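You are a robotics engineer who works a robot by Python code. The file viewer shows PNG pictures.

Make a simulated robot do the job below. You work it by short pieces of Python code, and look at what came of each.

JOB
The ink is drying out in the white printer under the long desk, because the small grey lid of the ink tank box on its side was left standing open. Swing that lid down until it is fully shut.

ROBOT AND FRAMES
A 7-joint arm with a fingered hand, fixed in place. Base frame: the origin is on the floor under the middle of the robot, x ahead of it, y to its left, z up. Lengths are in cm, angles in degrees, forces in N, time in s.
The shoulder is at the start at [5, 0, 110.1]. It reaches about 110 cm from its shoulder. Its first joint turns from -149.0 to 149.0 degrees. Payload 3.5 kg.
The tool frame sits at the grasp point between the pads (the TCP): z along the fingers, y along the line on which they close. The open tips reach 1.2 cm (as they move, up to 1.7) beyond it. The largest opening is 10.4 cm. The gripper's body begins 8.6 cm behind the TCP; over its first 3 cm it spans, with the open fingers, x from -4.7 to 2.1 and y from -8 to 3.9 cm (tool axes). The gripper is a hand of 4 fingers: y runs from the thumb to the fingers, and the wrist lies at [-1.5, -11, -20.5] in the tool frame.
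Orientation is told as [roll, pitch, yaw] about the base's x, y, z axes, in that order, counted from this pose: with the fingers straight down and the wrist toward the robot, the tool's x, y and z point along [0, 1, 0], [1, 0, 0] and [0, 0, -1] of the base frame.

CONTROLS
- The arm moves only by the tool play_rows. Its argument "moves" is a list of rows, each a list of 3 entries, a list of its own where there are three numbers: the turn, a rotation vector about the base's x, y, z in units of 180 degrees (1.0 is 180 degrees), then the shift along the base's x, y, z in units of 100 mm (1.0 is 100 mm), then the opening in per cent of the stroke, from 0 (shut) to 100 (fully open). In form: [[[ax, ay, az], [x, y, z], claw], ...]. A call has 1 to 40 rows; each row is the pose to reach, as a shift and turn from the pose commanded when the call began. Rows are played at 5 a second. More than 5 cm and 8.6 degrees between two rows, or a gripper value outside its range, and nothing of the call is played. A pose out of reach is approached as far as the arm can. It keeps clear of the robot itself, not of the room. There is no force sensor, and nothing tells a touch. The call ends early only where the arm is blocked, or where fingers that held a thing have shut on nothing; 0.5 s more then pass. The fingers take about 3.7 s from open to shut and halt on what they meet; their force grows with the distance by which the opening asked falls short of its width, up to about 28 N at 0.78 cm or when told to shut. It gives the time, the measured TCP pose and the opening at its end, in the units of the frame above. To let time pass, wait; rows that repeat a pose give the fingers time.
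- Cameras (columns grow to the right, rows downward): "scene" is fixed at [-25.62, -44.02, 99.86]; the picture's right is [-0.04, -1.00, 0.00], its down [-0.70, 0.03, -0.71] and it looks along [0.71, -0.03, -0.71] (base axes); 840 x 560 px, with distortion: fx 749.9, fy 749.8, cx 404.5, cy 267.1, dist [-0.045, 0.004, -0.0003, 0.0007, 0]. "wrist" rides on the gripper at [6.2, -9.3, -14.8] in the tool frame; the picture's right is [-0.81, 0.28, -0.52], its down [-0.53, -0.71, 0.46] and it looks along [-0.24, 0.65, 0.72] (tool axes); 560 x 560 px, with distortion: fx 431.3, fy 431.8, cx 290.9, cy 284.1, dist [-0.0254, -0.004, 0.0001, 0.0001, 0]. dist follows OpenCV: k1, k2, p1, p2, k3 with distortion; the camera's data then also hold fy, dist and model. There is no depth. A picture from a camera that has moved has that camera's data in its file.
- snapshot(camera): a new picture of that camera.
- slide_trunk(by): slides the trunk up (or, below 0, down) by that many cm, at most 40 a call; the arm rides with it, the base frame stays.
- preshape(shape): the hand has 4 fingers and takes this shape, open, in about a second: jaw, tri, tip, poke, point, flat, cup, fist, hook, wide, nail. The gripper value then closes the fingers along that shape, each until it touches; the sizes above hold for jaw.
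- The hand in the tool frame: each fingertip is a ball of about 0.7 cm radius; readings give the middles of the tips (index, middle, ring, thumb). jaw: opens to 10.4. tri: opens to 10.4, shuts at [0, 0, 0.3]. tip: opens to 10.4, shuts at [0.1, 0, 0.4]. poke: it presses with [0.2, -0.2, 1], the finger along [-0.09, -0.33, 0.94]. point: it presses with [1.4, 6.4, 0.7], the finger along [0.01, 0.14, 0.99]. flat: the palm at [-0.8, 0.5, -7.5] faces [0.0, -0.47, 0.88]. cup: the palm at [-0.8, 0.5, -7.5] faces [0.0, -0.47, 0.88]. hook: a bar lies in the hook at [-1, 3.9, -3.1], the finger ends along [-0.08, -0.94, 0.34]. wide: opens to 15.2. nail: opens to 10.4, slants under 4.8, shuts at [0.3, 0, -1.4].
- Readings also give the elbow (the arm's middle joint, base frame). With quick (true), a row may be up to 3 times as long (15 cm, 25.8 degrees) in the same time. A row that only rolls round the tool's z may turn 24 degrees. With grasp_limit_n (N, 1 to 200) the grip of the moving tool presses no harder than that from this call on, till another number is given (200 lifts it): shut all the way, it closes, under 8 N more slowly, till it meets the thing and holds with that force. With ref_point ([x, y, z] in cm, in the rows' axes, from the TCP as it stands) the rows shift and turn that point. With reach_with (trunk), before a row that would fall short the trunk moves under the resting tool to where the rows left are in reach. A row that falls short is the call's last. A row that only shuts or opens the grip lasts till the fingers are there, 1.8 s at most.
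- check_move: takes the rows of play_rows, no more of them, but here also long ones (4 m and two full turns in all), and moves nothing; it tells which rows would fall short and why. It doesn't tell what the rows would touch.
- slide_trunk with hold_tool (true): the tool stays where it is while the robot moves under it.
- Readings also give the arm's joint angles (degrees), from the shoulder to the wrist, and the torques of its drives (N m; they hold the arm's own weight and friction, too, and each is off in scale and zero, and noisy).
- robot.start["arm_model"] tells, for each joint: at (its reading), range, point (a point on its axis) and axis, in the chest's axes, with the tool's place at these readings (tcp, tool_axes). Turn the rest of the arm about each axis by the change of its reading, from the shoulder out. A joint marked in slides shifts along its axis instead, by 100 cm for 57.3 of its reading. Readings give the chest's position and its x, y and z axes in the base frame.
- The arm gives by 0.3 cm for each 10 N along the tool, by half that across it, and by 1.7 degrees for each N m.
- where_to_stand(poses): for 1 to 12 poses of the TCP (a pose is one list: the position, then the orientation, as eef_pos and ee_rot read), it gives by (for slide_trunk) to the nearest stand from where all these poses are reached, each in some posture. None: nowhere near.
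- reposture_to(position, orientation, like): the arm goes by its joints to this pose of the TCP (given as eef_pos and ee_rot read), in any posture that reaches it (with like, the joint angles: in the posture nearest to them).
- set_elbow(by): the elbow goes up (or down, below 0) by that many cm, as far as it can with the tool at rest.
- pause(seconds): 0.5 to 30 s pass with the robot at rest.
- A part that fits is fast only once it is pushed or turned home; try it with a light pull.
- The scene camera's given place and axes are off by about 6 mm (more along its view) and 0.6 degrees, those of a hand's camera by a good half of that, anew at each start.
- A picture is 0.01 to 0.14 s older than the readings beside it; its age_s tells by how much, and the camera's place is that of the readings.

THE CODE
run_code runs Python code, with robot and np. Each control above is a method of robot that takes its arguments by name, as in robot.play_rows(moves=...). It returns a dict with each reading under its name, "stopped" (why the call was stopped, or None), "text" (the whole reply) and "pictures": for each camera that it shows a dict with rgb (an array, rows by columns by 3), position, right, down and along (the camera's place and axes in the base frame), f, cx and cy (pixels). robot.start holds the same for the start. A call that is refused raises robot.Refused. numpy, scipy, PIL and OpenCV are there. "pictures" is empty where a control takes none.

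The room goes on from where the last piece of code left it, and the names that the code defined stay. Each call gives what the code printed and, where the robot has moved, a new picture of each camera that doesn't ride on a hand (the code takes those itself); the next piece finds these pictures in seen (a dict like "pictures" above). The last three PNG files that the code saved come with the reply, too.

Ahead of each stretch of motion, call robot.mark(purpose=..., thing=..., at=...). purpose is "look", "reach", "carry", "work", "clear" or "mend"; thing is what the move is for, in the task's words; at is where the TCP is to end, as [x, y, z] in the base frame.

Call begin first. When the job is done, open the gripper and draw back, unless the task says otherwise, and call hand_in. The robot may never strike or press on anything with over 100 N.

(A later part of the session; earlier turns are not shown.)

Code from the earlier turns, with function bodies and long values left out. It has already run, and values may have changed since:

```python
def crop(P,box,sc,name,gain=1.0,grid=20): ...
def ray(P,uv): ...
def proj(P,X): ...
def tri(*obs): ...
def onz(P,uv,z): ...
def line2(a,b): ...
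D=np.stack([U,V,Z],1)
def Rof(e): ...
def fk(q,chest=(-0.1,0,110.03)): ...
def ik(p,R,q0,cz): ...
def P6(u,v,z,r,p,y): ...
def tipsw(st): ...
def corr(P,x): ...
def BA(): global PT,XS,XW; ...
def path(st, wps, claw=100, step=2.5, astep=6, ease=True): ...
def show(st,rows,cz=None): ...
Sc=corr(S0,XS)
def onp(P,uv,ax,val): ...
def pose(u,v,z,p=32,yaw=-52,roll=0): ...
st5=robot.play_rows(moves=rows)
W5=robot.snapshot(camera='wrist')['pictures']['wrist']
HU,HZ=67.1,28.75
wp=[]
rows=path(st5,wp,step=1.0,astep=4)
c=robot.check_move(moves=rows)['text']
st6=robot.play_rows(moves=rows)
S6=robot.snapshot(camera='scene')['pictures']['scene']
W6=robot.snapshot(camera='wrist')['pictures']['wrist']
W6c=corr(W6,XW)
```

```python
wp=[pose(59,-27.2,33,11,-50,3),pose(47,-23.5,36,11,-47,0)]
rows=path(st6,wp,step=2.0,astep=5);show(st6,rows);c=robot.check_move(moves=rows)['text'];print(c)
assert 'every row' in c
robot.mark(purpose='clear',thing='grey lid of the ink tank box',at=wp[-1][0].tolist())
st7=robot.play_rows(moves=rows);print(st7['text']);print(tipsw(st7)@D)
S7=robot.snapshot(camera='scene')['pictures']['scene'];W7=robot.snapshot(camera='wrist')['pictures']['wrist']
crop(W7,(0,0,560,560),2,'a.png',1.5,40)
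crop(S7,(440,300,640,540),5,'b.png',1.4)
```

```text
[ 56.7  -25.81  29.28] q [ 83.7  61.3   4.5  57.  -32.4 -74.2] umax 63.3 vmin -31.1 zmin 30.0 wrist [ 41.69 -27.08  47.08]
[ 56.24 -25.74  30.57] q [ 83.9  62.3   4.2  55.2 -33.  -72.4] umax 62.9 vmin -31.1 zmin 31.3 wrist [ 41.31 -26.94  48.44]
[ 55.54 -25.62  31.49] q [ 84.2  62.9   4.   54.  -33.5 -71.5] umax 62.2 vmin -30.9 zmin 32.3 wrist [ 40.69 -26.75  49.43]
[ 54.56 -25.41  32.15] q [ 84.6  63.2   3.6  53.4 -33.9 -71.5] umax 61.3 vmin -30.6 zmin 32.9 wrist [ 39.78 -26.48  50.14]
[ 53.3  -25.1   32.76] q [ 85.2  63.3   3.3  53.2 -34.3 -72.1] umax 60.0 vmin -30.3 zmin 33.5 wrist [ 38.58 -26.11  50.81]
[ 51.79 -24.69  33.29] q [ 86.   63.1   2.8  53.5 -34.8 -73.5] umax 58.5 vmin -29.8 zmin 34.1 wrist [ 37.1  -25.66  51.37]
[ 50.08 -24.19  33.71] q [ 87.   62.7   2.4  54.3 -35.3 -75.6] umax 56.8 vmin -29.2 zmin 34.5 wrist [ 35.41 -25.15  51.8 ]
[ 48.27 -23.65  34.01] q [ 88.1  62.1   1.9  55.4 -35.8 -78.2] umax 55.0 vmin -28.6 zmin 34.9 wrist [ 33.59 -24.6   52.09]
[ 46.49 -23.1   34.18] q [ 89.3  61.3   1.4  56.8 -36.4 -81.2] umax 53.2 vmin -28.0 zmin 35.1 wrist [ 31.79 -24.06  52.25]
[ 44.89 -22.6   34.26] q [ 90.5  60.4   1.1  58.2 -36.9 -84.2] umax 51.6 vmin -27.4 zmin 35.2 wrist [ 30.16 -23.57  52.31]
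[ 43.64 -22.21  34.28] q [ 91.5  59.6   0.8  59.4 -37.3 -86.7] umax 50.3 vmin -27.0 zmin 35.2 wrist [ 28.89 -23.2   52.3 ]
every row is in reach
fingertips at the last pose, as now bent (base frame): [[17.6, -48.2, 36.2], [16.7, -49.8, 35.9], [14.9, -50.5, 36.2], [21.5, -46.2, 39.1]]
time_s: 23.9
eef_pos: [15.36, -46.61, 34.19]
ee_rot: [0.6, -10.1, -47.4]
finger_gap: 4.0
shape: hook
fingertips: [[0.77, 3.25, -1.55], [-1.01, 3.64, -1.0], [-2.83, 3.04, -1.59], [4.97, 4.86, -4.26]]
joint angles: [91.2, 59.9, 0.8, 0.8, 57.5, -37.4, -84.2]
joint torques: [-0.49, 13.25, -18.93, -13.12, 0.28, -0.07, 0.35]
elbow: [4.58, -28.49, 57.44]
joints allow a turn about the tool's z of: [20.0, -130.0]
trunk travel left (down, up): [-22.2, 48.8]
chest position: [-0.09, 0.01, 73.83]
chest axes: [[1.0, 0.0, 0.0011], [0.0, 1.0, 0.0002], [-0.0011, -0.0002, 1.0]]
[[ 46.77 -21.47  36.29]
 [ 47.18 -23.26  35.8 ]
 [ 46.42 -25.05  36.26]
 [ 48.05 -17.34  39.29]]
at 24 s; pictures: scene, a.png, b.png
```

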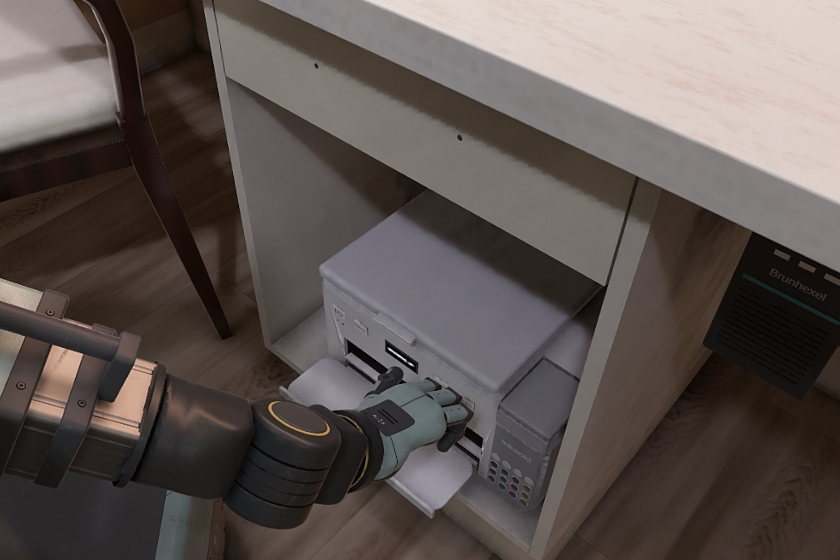

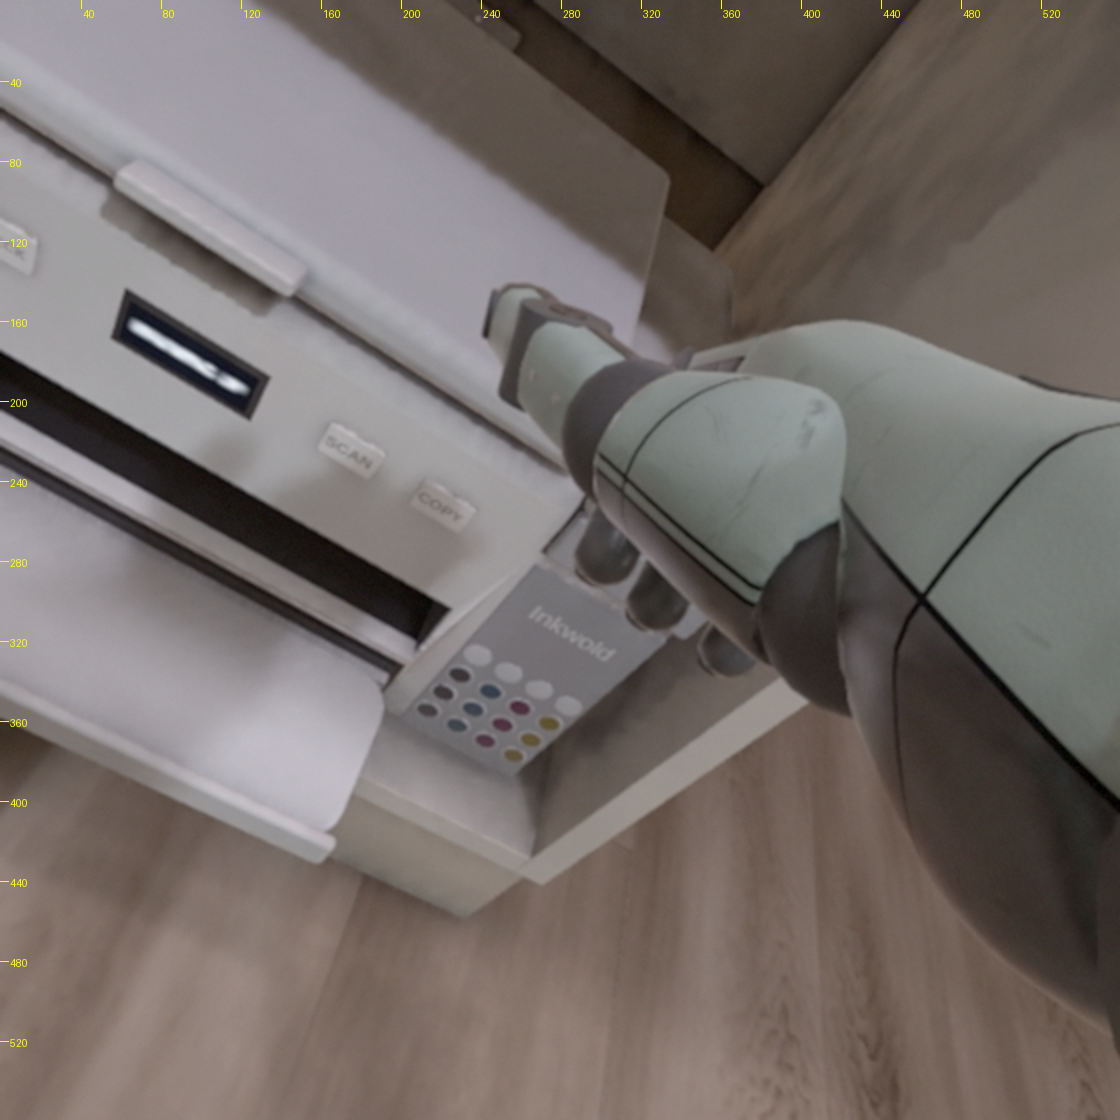

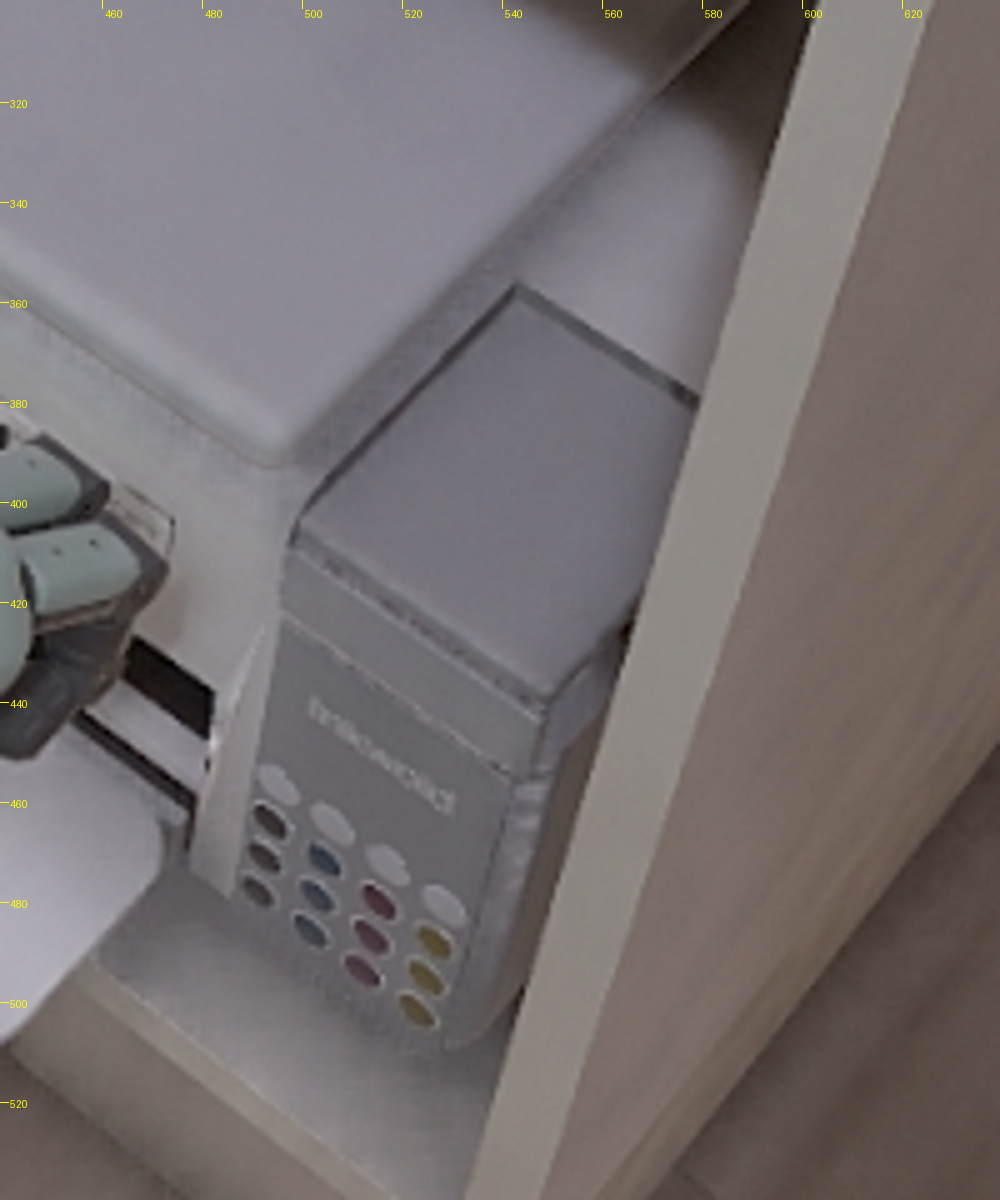

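Request:
hand_in()

```text
Handed in.
```

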